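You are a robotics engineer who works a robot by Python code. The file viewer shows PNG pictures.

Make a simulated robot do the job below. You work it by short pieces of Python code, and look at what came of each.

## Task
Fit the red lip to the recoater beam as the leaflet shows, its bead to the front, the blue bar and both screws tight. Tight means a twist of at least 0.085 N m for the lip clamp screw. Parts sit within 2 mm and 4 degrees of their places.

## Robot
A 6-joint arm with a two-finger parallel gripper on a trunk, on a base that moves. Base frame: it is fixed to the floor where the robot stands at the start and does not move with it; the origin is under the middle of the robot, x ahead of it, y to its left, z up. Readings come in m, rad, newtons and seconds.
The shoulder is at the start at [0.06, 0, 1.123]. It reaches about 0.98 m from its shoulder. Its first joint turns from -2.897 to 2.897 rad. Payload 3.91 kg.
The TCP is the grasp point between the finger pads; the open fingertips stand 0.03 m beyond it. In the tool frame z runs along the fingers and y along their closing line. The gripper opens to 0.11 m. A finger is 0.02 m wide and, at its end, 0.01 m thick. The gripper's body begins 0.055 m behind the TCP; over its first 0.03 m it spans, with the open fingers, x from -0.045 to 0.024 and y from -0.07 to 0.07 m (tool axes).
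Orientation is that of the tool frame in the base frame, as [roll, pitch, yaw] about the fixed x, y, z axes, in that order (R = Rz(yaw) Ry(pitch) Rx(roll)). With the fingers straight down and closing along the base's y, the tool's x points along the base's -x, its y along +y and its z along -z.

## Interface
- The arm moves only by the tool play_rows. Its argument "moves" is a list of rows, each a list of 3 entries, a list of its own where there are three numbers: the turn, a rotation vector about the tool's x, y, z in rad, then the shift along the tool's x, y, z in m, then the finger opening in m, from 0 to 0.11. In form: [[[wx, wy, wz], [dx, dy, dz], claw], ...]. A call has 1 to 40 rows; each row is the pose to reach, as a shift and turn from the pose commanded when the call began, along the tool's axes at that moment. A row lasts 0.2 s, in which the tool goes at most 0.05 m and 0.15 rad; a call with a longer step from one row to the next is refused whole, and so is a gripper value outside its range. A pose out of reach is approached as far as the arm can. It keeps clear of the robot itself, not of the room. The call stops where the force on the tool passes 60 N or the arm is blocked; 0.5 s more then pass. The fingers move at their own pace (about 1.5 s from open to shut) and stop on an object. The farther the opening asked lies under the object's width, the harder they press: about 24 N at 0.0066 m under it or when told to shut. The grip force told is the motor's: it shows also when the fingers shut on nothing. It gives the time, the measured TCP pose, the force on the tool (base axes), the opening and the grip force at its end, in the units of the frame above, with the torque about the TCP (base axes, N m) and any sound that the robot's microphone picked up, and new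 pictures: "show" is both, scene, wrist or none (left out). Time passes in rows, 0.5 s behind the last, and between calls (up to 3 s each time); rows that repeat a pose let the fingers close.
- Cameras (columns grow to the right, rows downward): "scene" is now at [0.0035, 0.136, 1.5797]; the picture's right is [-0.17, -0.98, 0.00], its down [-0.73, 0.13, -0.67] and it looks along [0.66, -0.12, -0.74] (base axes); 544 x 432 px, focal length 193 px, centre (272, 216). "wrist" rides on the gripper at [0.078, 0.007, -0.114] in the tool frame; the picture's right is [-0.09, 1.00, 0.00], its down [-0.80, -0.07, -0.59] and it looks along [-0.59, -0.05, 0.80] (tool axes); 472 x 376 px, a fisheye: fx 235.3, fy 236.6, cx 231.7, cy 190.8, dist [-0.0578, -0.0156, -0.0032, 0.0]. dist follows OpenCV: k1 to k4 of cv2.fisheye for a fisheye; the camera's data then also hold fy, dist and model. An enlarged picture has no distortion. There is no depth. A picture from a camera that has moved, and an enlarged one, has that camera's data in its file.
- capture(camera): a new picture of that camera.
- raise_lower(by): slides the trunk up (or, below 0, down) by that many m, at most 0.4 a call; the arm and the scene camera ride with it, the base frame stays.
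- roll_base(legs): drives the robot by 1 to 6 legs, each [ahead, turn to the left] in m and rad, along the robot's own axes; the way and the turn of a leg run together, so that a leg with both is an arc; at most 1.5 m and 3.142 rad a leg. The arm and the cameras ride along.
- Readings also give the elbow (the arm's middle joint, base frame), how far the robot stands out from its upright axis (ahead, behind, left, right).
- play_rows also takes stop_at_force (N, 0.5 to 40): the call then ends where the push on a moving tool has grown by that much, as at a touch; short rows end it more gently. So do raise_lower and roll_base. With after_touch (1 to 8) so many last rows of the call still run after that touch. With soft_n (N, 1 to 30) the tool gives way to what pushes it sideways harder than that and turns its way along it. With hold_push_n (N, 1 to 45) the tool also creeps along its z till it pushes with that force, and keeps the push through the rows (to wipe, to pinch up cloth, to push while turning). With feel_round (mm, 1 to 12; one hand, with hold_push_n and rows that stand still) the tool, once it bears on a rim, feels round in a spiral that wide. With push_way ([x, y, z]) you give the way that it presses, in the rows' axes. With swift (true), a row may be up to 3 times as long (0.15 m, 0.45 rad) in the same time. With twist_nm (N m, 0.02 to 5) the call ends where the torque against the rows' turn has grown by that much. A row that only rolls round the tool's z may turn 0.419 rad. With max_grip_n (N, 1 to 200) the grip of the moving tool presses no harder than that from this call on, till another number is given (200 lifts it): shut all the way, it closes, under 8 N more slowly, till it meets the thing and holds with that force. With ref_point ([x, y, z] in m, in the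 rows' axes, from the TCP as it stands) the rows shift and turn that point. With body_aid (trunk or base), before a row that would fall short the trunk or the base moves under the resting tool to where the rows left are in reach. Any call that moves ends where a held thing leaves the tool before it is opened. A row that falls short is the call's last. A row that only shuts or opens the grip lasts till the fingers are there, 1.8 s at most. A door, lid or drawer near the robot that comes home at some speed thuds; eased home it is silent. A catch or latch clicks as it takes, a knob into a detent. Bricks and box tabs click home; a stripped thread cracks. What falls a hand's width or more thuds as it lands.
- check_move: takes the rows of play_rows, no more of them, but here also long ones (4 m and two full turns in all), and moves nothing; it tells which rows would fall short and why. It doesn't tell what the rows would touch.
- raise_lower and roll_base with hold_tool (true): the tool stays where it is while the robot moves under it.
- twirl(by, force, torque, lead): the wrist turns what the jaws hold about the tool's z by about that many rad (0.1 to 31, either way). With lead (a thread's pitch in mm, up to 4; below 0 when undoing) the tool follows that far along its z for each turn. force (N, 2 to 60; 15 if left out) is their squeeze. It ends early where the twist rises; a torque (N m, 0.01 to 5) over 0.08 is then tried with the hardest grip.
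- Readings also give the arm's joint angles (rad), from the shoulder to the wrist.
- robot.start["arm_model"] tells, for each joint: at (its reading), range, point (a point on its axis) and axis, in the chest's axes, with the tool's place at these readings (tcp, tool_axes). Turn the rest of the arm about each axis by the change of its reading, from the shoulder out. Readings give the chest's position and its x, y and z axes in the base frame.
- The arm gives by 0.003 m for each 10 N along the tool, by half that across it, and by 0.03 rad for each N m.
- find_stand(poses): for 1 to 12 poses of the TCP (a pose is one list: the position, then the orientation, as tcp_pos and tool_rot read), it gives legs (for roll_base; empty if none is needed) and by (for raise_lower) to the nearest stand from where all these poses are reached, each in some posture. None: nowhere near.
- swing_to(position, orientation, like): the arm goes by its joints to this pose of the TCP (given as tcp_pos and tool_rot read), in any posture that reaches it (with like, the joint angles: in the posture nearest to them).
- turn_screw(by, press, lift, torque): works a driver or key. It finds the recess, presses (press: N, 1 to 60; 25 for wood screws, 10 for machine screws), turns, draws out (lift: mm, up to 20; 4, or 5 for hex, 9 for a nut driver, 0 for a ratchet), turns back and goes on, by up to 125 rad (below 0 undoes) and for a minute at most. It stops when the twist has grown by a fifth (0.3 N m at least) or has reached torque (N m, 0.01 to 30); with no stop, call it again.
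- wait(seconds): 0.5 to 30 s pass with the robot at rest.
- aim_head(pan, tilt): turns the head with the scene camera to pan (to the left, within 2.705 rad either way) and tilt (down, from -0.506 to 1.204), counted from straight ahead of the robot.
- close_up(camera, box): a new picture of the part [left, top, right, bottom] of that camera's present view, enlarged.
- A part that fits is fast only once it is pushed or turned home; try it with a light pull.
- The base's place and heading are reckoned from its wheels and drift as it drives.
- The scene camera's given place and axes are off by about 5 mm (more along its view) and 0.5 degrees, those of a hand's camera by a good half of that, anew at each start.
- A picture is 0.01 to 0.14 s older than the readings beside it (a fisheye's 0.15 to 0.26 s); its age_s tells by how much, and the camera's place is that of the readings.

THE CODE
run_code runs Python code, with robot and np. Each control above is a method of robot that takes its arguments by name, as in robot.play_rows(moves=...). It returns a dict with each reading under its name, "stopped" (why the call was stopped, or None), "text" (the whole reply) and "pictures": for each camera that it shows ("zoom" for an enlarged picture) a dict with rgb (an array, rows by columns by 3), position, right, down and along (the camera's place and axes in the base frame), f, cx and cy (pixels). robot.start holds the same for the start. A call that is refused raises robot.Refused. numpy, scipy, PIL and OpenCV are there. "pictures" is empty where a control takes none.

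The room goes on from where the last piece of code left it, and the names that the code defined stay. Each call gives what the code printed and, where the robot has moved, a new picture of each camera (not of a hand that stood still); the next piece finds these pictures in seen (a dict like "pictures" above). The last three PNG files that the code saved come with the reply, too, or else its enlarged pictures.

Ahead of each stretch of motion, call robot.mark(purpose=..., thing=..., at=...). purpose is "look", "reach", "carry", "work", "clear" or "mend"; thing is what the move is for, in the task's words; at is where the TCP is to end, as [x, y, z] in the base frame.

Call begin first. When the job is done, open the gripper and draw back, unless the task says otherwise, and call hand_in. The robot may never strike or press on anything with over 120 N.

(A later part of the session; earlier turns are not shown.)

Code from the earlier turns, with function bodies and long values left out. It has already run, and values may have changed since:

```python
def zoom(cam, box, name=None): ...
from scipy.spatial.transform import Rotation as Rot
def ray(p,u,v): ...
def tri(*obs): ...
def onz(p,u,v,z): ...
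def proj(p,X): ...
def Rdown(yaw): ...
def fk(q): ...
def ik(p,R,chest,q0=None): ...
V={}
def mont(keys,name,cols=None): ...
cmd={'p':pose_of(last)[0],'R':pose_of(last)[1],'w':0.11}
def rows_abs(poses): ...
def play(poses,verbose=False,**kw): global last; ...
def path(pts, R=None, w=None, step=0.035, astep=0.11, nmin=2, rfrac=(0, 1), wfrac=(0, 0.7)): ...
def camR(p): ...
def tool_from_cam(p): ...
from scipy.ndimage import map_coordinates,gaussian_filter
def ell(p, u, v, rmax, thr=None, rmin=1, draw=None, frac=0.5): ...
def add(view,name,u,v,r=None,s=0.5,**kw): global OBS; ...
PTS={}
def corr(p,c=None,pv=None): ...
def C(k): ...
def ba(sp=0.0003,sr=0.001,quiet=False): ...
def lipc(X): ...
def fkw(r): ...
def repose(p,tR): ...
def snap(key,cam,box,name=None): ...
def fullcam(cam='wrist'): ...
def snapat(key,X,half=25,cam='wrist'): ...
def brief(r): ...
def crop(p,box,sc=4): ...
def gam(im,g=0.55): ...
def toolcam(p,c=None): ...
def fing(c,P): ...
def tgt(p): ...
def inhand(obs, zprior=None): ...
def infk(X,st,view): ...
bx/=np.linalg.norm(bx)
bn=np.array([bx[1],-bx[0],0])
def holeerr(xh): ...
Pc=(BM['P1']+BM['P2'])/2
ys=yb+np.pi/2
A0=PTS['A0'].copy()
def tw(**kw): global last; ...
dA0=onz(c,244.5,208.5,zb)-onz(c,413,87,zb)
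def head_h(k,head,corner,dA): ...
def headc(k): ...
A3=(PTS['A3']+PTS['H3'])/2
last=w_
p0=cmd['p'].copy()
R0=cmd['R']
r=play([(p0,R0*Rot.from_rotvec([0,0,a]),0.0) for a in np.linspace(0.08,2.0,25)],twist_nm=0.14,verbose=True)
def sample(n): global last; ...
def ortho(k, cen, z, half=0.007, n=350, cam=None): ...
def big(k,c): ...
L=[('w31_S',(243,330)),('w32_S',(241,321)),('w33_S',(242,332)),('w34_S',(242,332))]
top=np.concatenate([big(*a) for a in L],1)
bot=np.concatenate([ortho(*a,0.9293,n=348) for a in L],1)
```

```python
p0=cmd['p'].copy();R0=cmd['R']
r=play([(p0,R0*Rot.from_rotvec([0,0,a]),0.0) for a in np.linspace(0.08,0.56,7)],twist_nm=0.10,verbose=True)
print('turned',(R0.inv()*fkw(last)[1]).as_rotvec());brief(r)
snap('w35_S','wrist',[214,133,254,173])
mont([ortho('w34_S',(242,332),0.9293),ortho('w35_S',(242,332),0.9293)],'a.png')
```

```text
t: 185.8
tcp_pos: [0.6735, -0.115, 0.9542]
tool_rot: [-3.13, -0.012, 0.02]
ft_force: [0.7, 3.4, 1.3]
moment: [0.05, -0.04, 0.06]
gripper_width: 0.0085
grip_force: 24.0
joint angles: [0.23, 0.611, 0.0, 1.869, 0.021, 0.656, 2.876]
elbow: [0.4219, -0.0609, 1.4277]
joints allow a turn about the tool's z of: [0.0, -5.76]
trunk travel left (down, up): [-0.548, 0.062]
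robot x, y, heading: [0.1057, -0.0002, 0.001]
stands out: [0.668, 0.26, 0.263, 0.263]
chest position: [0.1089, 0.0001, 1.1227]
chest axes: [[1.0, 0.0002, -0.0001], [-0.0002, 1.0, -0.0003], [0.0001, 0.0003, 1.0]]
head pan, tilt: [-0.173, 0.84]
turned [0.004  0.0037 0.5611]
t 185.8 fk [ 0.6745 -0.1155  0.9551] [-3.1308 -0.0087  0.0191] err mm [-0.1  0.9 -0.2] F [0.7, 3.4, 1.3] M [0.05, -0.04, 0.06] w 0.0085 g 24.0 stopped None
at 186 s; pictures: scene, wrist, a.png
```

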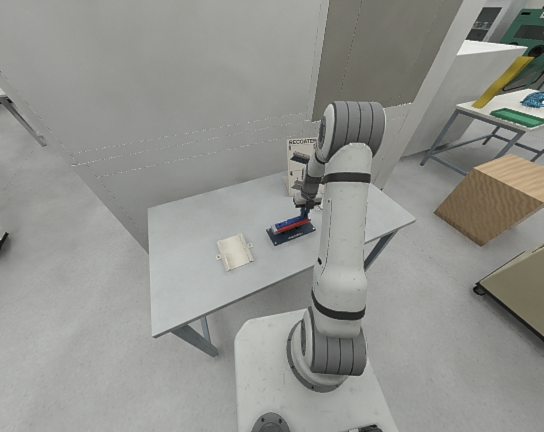

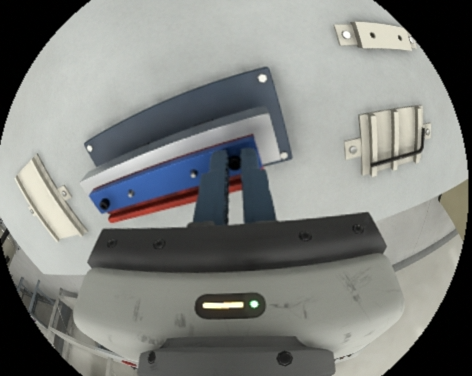

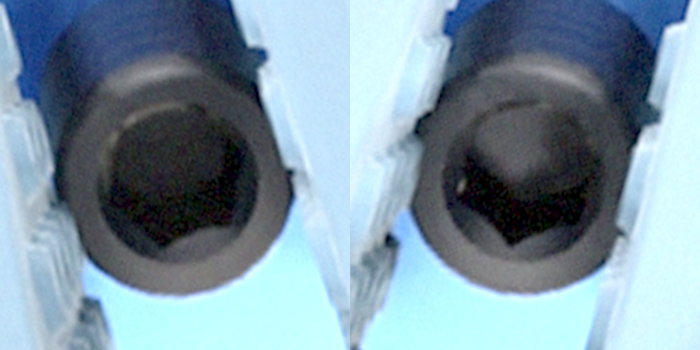

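```python
p0=cmd['p'].copy();R0=cmd['R']
robot.mark(purpose='clear',thing='second lip clamp screw',at=list(p0+[0,0,0.012]))
play([(p0,R0,0.019),(p0+[0,0,0.004],R0,0.019),(p0+[0,0,0.012],R0,0.019)])
t=np.array([0.6428,0.0044,0.9572])
robot.mark(purpose='reach',thing='first lip clamp screw',at=list(t))
T=tgt(t);p1=cmd['p'].copy()
n=27;u=np.arange(1,n+1)/n;ue=0.75*u+0.25*(3*u**2-2*u**3)
y0=R0.as_euler('xyz')[2]-np.pi
P=[p1,p1+[0,0,0.03],T+[0,0,0.04],T+[0,0,0.012]]
tilt=(Rdown(y0).inv()*R0).as_rotvec()
rows=[((1-s)**3*P[0]+3*(1-s)**2*s*P[1]+3*(1-s)*s**2*P[2]+s**3*P[3],Rdown(y0+(ys-y0)*s)*Rot.from_rotvec(tilt),0.019) for s in ue]
print(ys-y0,tilt)
rel=rows_abs(rows);print(rel[-1])
# keep the turn under half a revolution so that the rows stay continuous
yT=y0+3.0
rows=[((1-s)**3*P[0]+3*(1-s)**2*s*P[1]+3*(1-s)*s**2*P[2]+s**3*P[3],R0*Rot.from_rotvec([0,0,-3.0*s]),0.019) for s in ue]
r=play(rows,twist_nm=0.04)
snap('w36_S','wrist',[204,118,264,178]);mont([gam(V['w36_S']['rgb'],0.6)],'a.png')
```

```text
t 187.1 fk [ 0.6736 -0.1154  0.9672] [-3.1299 -0.0079  0.0174] err mm [-1.   1.  -0.1] F [-0.5, -0.1, 0.1] M [0.02, 0.02, 0.0] w 0.0192 g 0.2 stopped None
3.371655015267836 [ 0.006   0.0064 -0.    ]
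[[-0.018530980559376062, 0.017521611343285688, 2.9114185952238416], [-0.028326079234906838, -0.12042479061018649, -0.001422584860412795], 0.019]
t 192.8 fk [0.6441 0.0033 0.9693] [3.1311 0.0031 3.0109] err mm [ 0.4 -0.1  0.1] F [0.2, -0.1, -0.8] M [-0.02, 0.0, -0.02] w 0.0192 g 0.1 stopped None
at 193 s; pictures: scene, wrist, a.png
```

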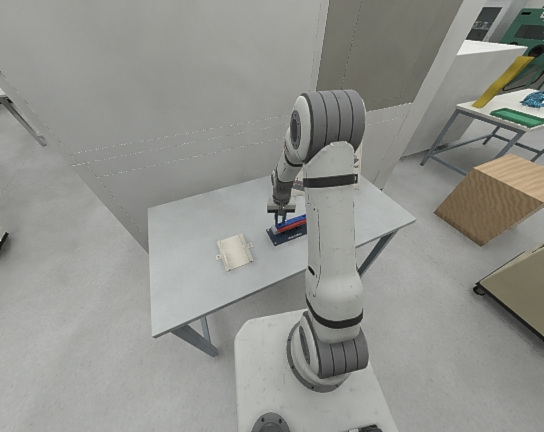

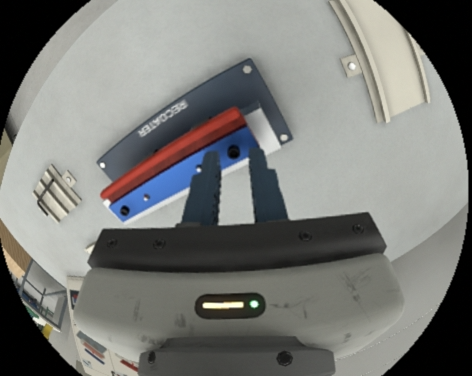

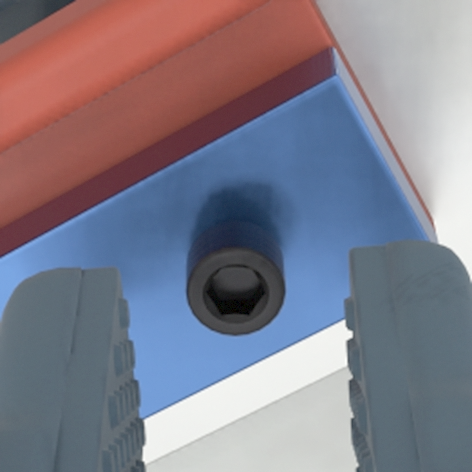

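```python
head_h('w36_S',(236,291),(338,73),dA0)
Hd=onz(corr(V['w36_S']),236,291,0.9311);print(Hd)
T=tgt(Hd+[0,0,0.0257])
yaw=cmd['R'].as_euler('xyz')[2]
Rt=Rot.from_euler('xyz',[np.pi,0,yaw])
play(path([(T[0],T[1],0.963),T],Rt,0.019,step=0.006))
snap('w37_S','wrist',[214,133,254,173]);mont([gam(V['w37_S']['rgb'],0.6)],'a.png')
u,v,w=headc('w37_S');e=onz(toolcam(V['w37_S']),u,v+1.5,fkw(last)[0][2]-0.9311);print(u,v,e)
```

```text
w36_S head top over bar mm 8.14 miss [0.19 0.98] in tool [ 0.0024 -0.0005  0.0379]
[0.6421 0.0035 0.9311]
t 193.7 fk [0.6418 0.0043 0.9566] [3.1401 0.0024 3.0131] err mm [ 0.1  0.7 -0.1] F [-0.1, -0.7, -0.2] M [0.01, -0.01, 0.02] w 0.0192 g 0.1 stopped None
245.5 324 [0.0008 0.0002 0.0255]
at 194 s; pictures: scene, wrist, a.png
```

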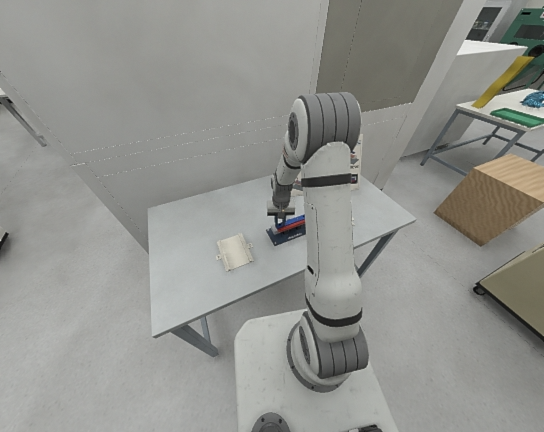

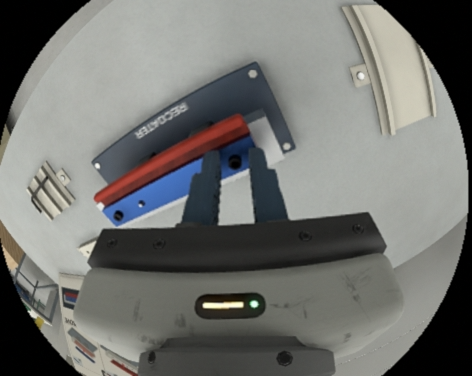

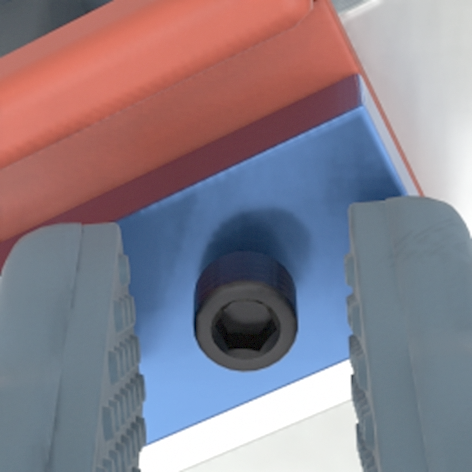

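```python
head_h('w37_S',(246,325),(365,106),dA0)
robot.mark(purpose='work',thing='first lip clamp screw',at=[0.6418,0.0043,0.955])
r=tw(by=20,force=15,torque=0.13,lead=0.6)
snap('w38_S','wrist',[214,133,254,173])
snapat('s38_h',A0,20,'scene')
mont([gam(V['w38_S']['rgb'],0.6),gam(crop(V['s38_h'],(190,130,380,280),3),0.7)],'a.png')
```

```text
w37_S head top over bar mm 6.58 miss [0.03 0.16] in tool [0.0001 0.0002 0.0267]
t: 229.4
tcp_pos: [0.6434, 0.0038, 0.9547]
tool_rot: [-3.135, 0.009, 2.307]
ft_force: [-0.9, -0.4, 0.7]
mean force: [-0.42, 0.17, 0.19]
moment: [0.0, 0.01, -0.03]
gripper_width: 0.0163
grip_force: 0.0
joint angles: [-0.012, 0.541, 0.0, 2.012, -0.017, 0.59, 0.862]
elbow: [0.4066, 0.005, 1.4465]
trunk travel left (down, up): [-0.548, 0.062]
robot x, y, heading: [0.1057, -0.0002, 0.001]
stands out: [0.593, 0.26, 0.263, 0.263]
chest position: [0.109, -0.0002, 1.1227]
chest axes: [[1.0, 0.0002, -0.0001], [-0.0002, 1.0, 0.0], [0.0001, 0.0, 1.0]]
head pan, tilt: [-0.173, 0.84]
fingers rolled: 13.055
strokes: 7
stopped: it turns too hard, or the strokes slip, at about 0.09 N m
t 229.4 fk [0.6439 0.0037 0.9545] [-3.1344  0.0062  2.3059] err mm [0. 0. 0.] F [-0.9, -0.4, 0.7] M [0.0, 0.01, -0.03] w 0.0163 g 0.0 stopped it turns too hard, or the strokes slip, at about 0.09 N m
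at 229 s; pictures: scene, wrist, a.png
```

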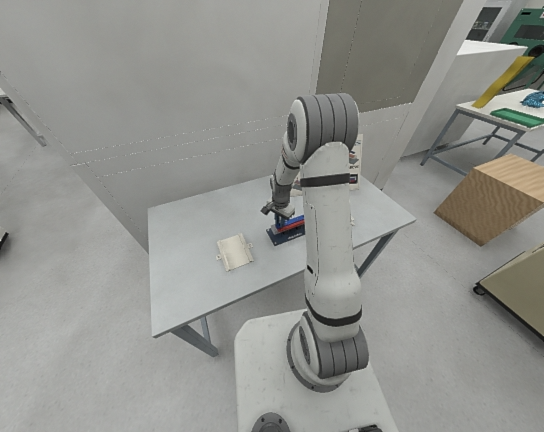

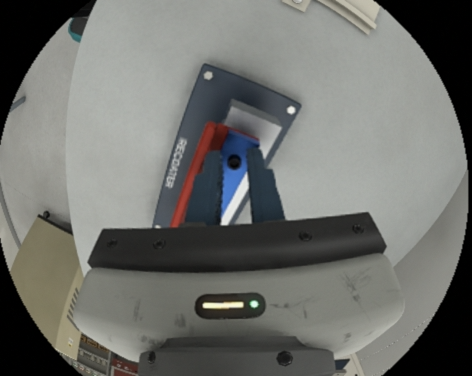

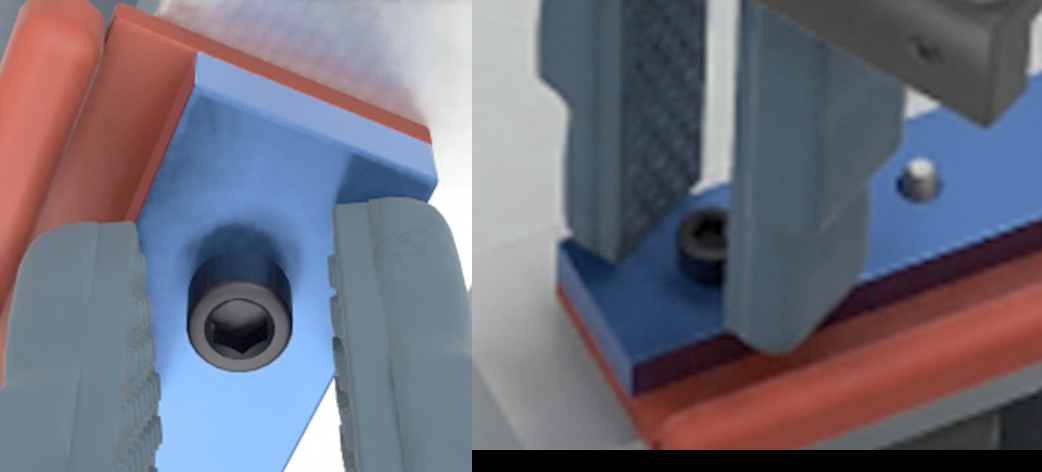

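```python
p0=cmd['p'].copy();R0=cmd['R']
play([(p0,R0,0.0)]*2)
r=play([(p0,R0*Rot.from_rotvec([0,0,a]),0.0) for a in np.linspace(0.08,2.0,25)],twist_nm=0.10,verbose=True)
print('turned',(R0.inv()*fkw(last)[1]).as_rotvec());brief(r)
snap('w39_S','wrist',[214,133,254,173])
u,v,w=headc('w39_S');print(u,v)
mont([ortho('w38_S',(240,327),0.9293),ortho('w39_S',(242,327),0.9293),gam(V['w39_S']['rgb'],0.6)],'a.png')
```

```text
t 230.2 fk [0.6431 0.0046 0.955 ] [-3.1344  0.0062  2.3079] err mm [-0.8  0.9  0.5] F [-0.1, -0.6, 1.3] M [-0.03, 0.03, -0.01] w 0.0083 g 23.8 stopped None
t: 232.5
tcp_pos: [0.6431, 0.0037, 0.9548]
tool_rot: [-3.133, 0.006, 1.988]
ft_force: [-1.4, 0.1, 0.1]
moment: [0.01, -0.01, -0.05]
gripper_width: 0.0088
grip_force: 24.1
joint angles: [-0.012, 0.541, 0.0, 2.011, -0.017, 0.593, 1.182]
elbow: [0.4035, 0.0001, 1.4474]
joints allow a turn about the tool's z of: [1.745, -4.189]
trunk travel left (down, up): [-0.548, 0.062]
robot x, y, heading: [0.1057, -0.0002, 0.001]
stands out: [0.596, 0.26, 0.263, 0.263]
chest position: [0.1089, -0.0002, 1.1227]
chest axes: [[1.0, 0.0002, -0.0001], [-0.0002, 1.0, 0.0], [0.0001, 0.0, 1.0]]
head pan, tilt: [-0.173, 0.84]
stopped in row 6: the torque grew by the amount asked; the commanded pose is now the measured one
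turned [0.0017 0.001  0.32  ]
t 232.5 fk [0.6437 0.0037 0.9547] [-3.1349  0.0074  1.9859] err mm [0. 0. 0.] F [-1.4, 0.1, 0.1] M [0.01, -0.01, -0.05] w 0.0088 g 24.1 stopped stopped in row 6: the torque grew by the amount asked; the commanded pose is now the measured one
238.5 315
at 233 s; pictures: scene, wrist, a.png
```

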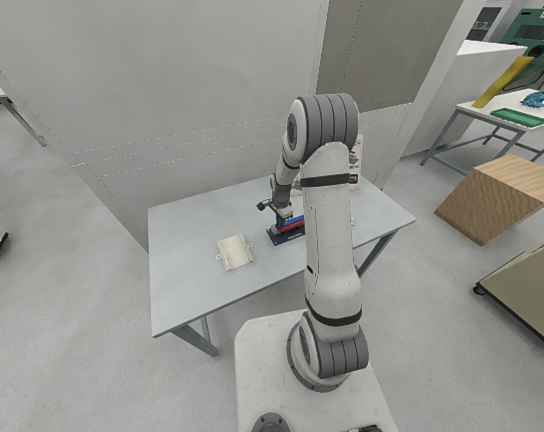

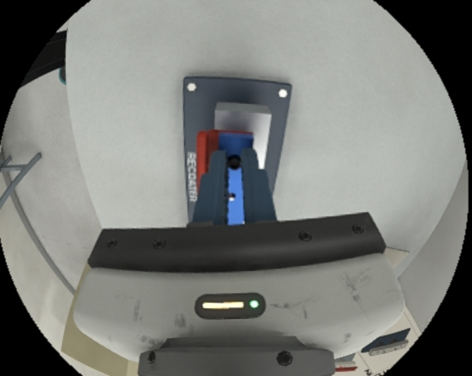

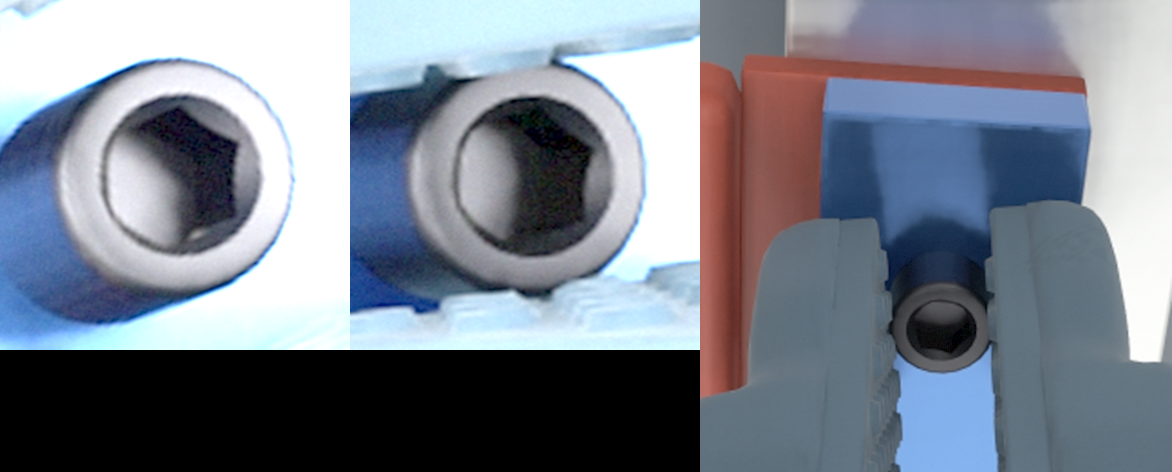

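```python
p0=cmd['p'].copy();R0=cmd['R']
r=play([(p0,R0*Rot.from_rotvec([0,0,a]),0.0) for a in np.linspace(0.08,1.6,20)],twist_nm=0.12,verbose=True)
print('turned',(R0.inv()*fkw(last)[1]).as_rotvec());brief(r)
snap('w40_S','wrist',[214,133,254,173])
mont([ortho('w38_S',(241.5,327),0.9293),ortho('w39_S',(243,327),0.9293),ortho('w40_S',(243,329),0.9293)],'a.png')
```

```text
t: 240.1
tcp_pos: [0.6429, 0.004, 0.9547]
tool_rot: [3.138, 0.002, 0.39]
ft_force: [-0.8, 3.2, 0.5]
moment: [0.06, -0.02, 0.03]
gripper_width: 0.0089
grip_force: 24.0
joint angles: [-0.01, 0.539, 0.0, 2.016, -0.009, 0.586, 2.77]
elbow: [0.4065, 0.005, 1.4442]
joints allow a turn about the tool's z of: [0.175, -5.76]
trunk travel left (down, up): [-0.548, 0.062]
robot x, y, heading: [0.1057, -0.0002, 0.001]
stands out: [0.635, 0.26, 0.263, 0.263]
chest position: [0.109, 0.0001, 1.1227]
chest axes: [[1.0, 0.0002, -0.0002], [-0.0002, 1.0, -0.0003], [0.0002, 0.0003, 1.0]]
head pan, tilt: [-0.173, 0.84]
turned [-0.0021  0.006   1.5966]
t 240.1 fk [0.643  0.0039 0.9544] [3.1366 0.0014 0.3892] err mm [-0.7  0.3 -0.3] F [-0.8, 3.2, 0.5] M [0.06, -0.02, 0.03] w 0.0089 g 24.0 stopped None
at 240 s; pictures: scene, wrist, a.png
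```

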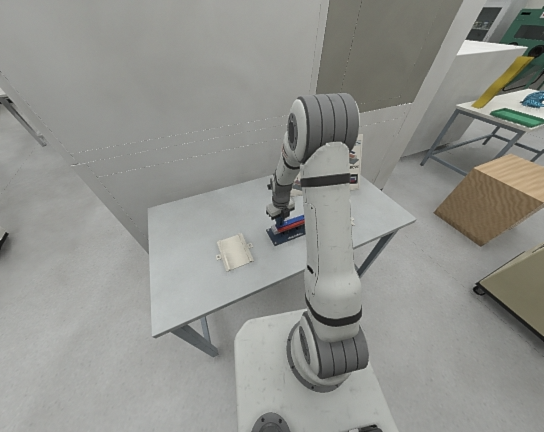

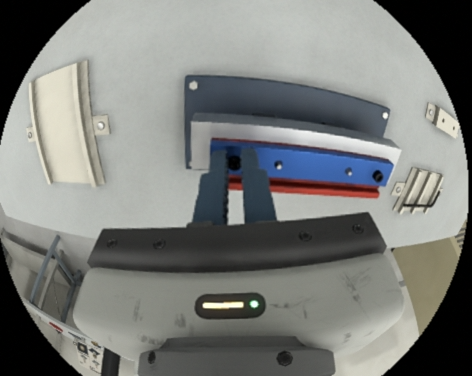

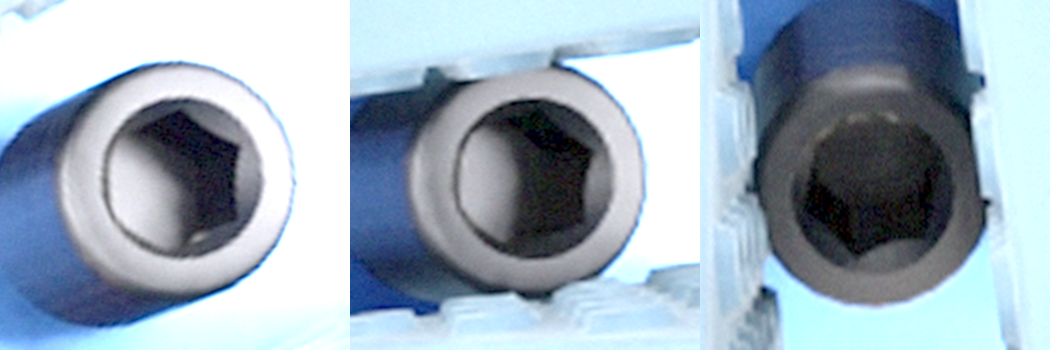

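```python
p0=cmd['p'].copy();R0=cmd['R']
t=p0+[-0.03,0.0,0.12]
robot.mark(purpose='clear',thing='first lip clamp screw',at=list(t))
rows=[(p0,R0,0.022)]+[(p,R,0.022 if p[2]<p0[2]+0.02 else 0.06) for p,R,_ in path([p0+[0,0,0.07],t],R0,0.06,step=0.025)]
play(rows)
snapat('w41_all',Pc,75);snapat('s41_all',Pc,20,'scene')
for n in ['A0','A3']: print(n,snapat('w41_'+n,PTS[n]+[0,0,0.006],20))
mont(['w41_all','s41_all'],'a.png');mont([gam(V['w41_A0']['rgb'],0.7),gam(V['w41_A3']['rgb'],0.7)],'b.png')
for n in ['A0','A3']: print(n,[proj(corr(V['s41_all']),PTS[n]+[0,0,h]) for h in (0.006,0.008)])
print([proj(corr(V['s41_all']),PTS[n]) for n in ['P1','P2']])
mont([gam(crop(V['s41_all'],(40,120,500,380),2),0.7)],'c.png')
```

```text
t 242.6 fk [0.6136 0.0044 1.075 ] [3.1335 0.0036 0.3867] err mm [-0.1  0.7  0.3] F [-0.4, 0.2, 1.2] M [0.03, -0.02, -0.02] w 0.0599 g 0.1 stopped None
A0 [230.8614 251.2864]
A3 [211.6808 260.4214]
A0 [array([136.4866, 260.9681]), array([136.6583, 257.8753])]
A3 [array([394.6981, 169.7226]), array([395.294 , 166.5989])]
[array([205.0566, 239.4211]), array([329.7163, 195.7805])]
at 243 s; pictures: scene, wrist, a.png, b.png, c.png
```

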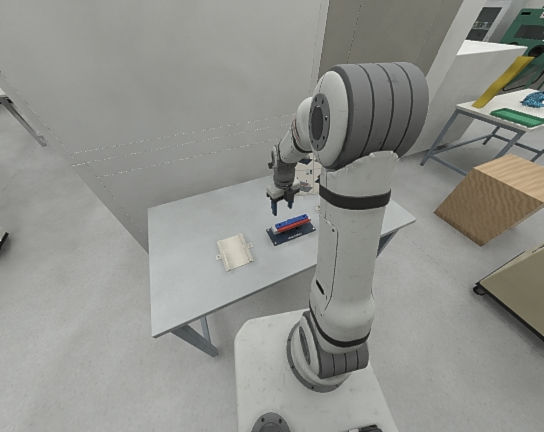

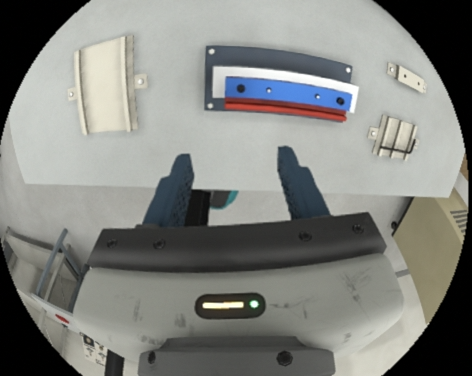

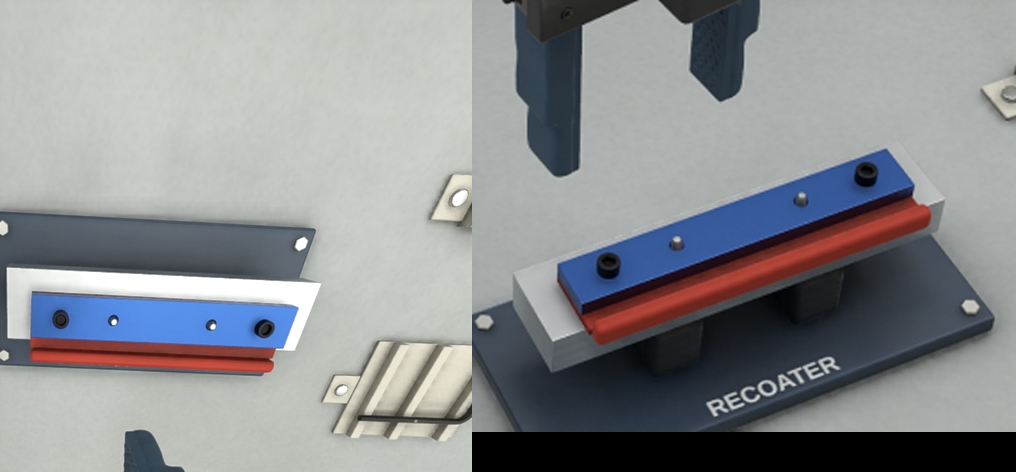

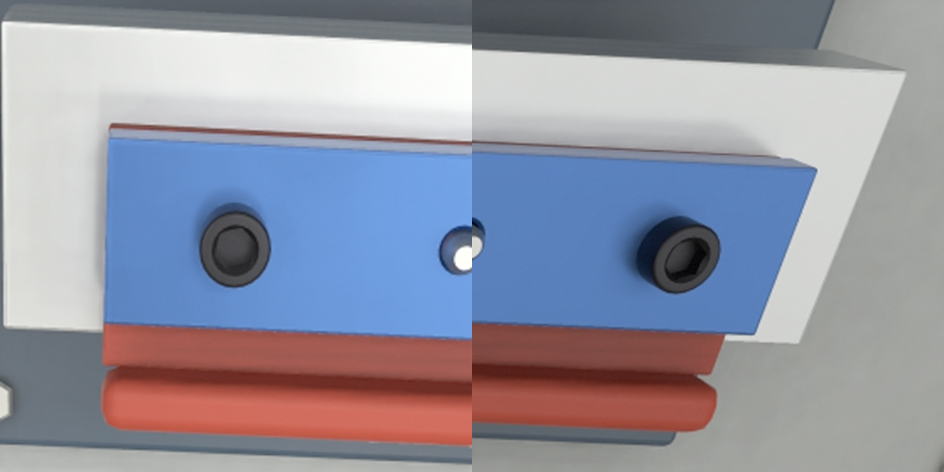

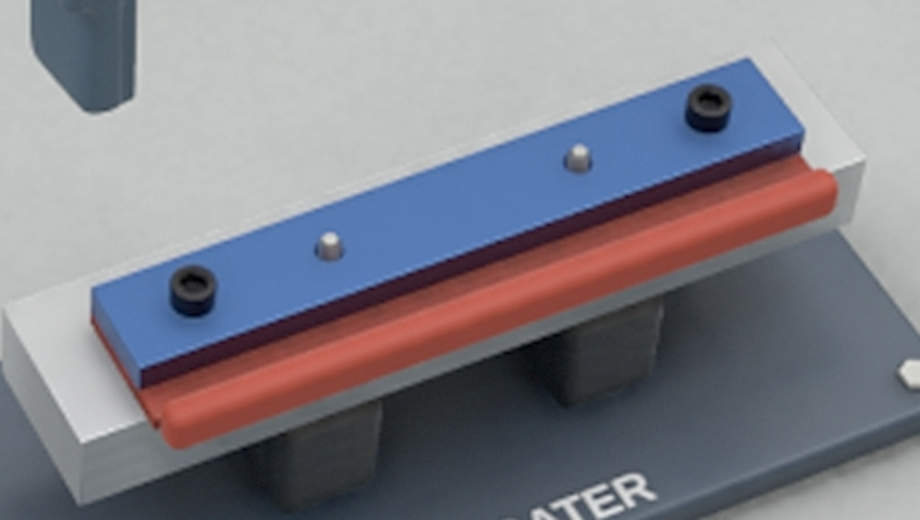

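Request:
hand_in()

```text
Handed in.
```

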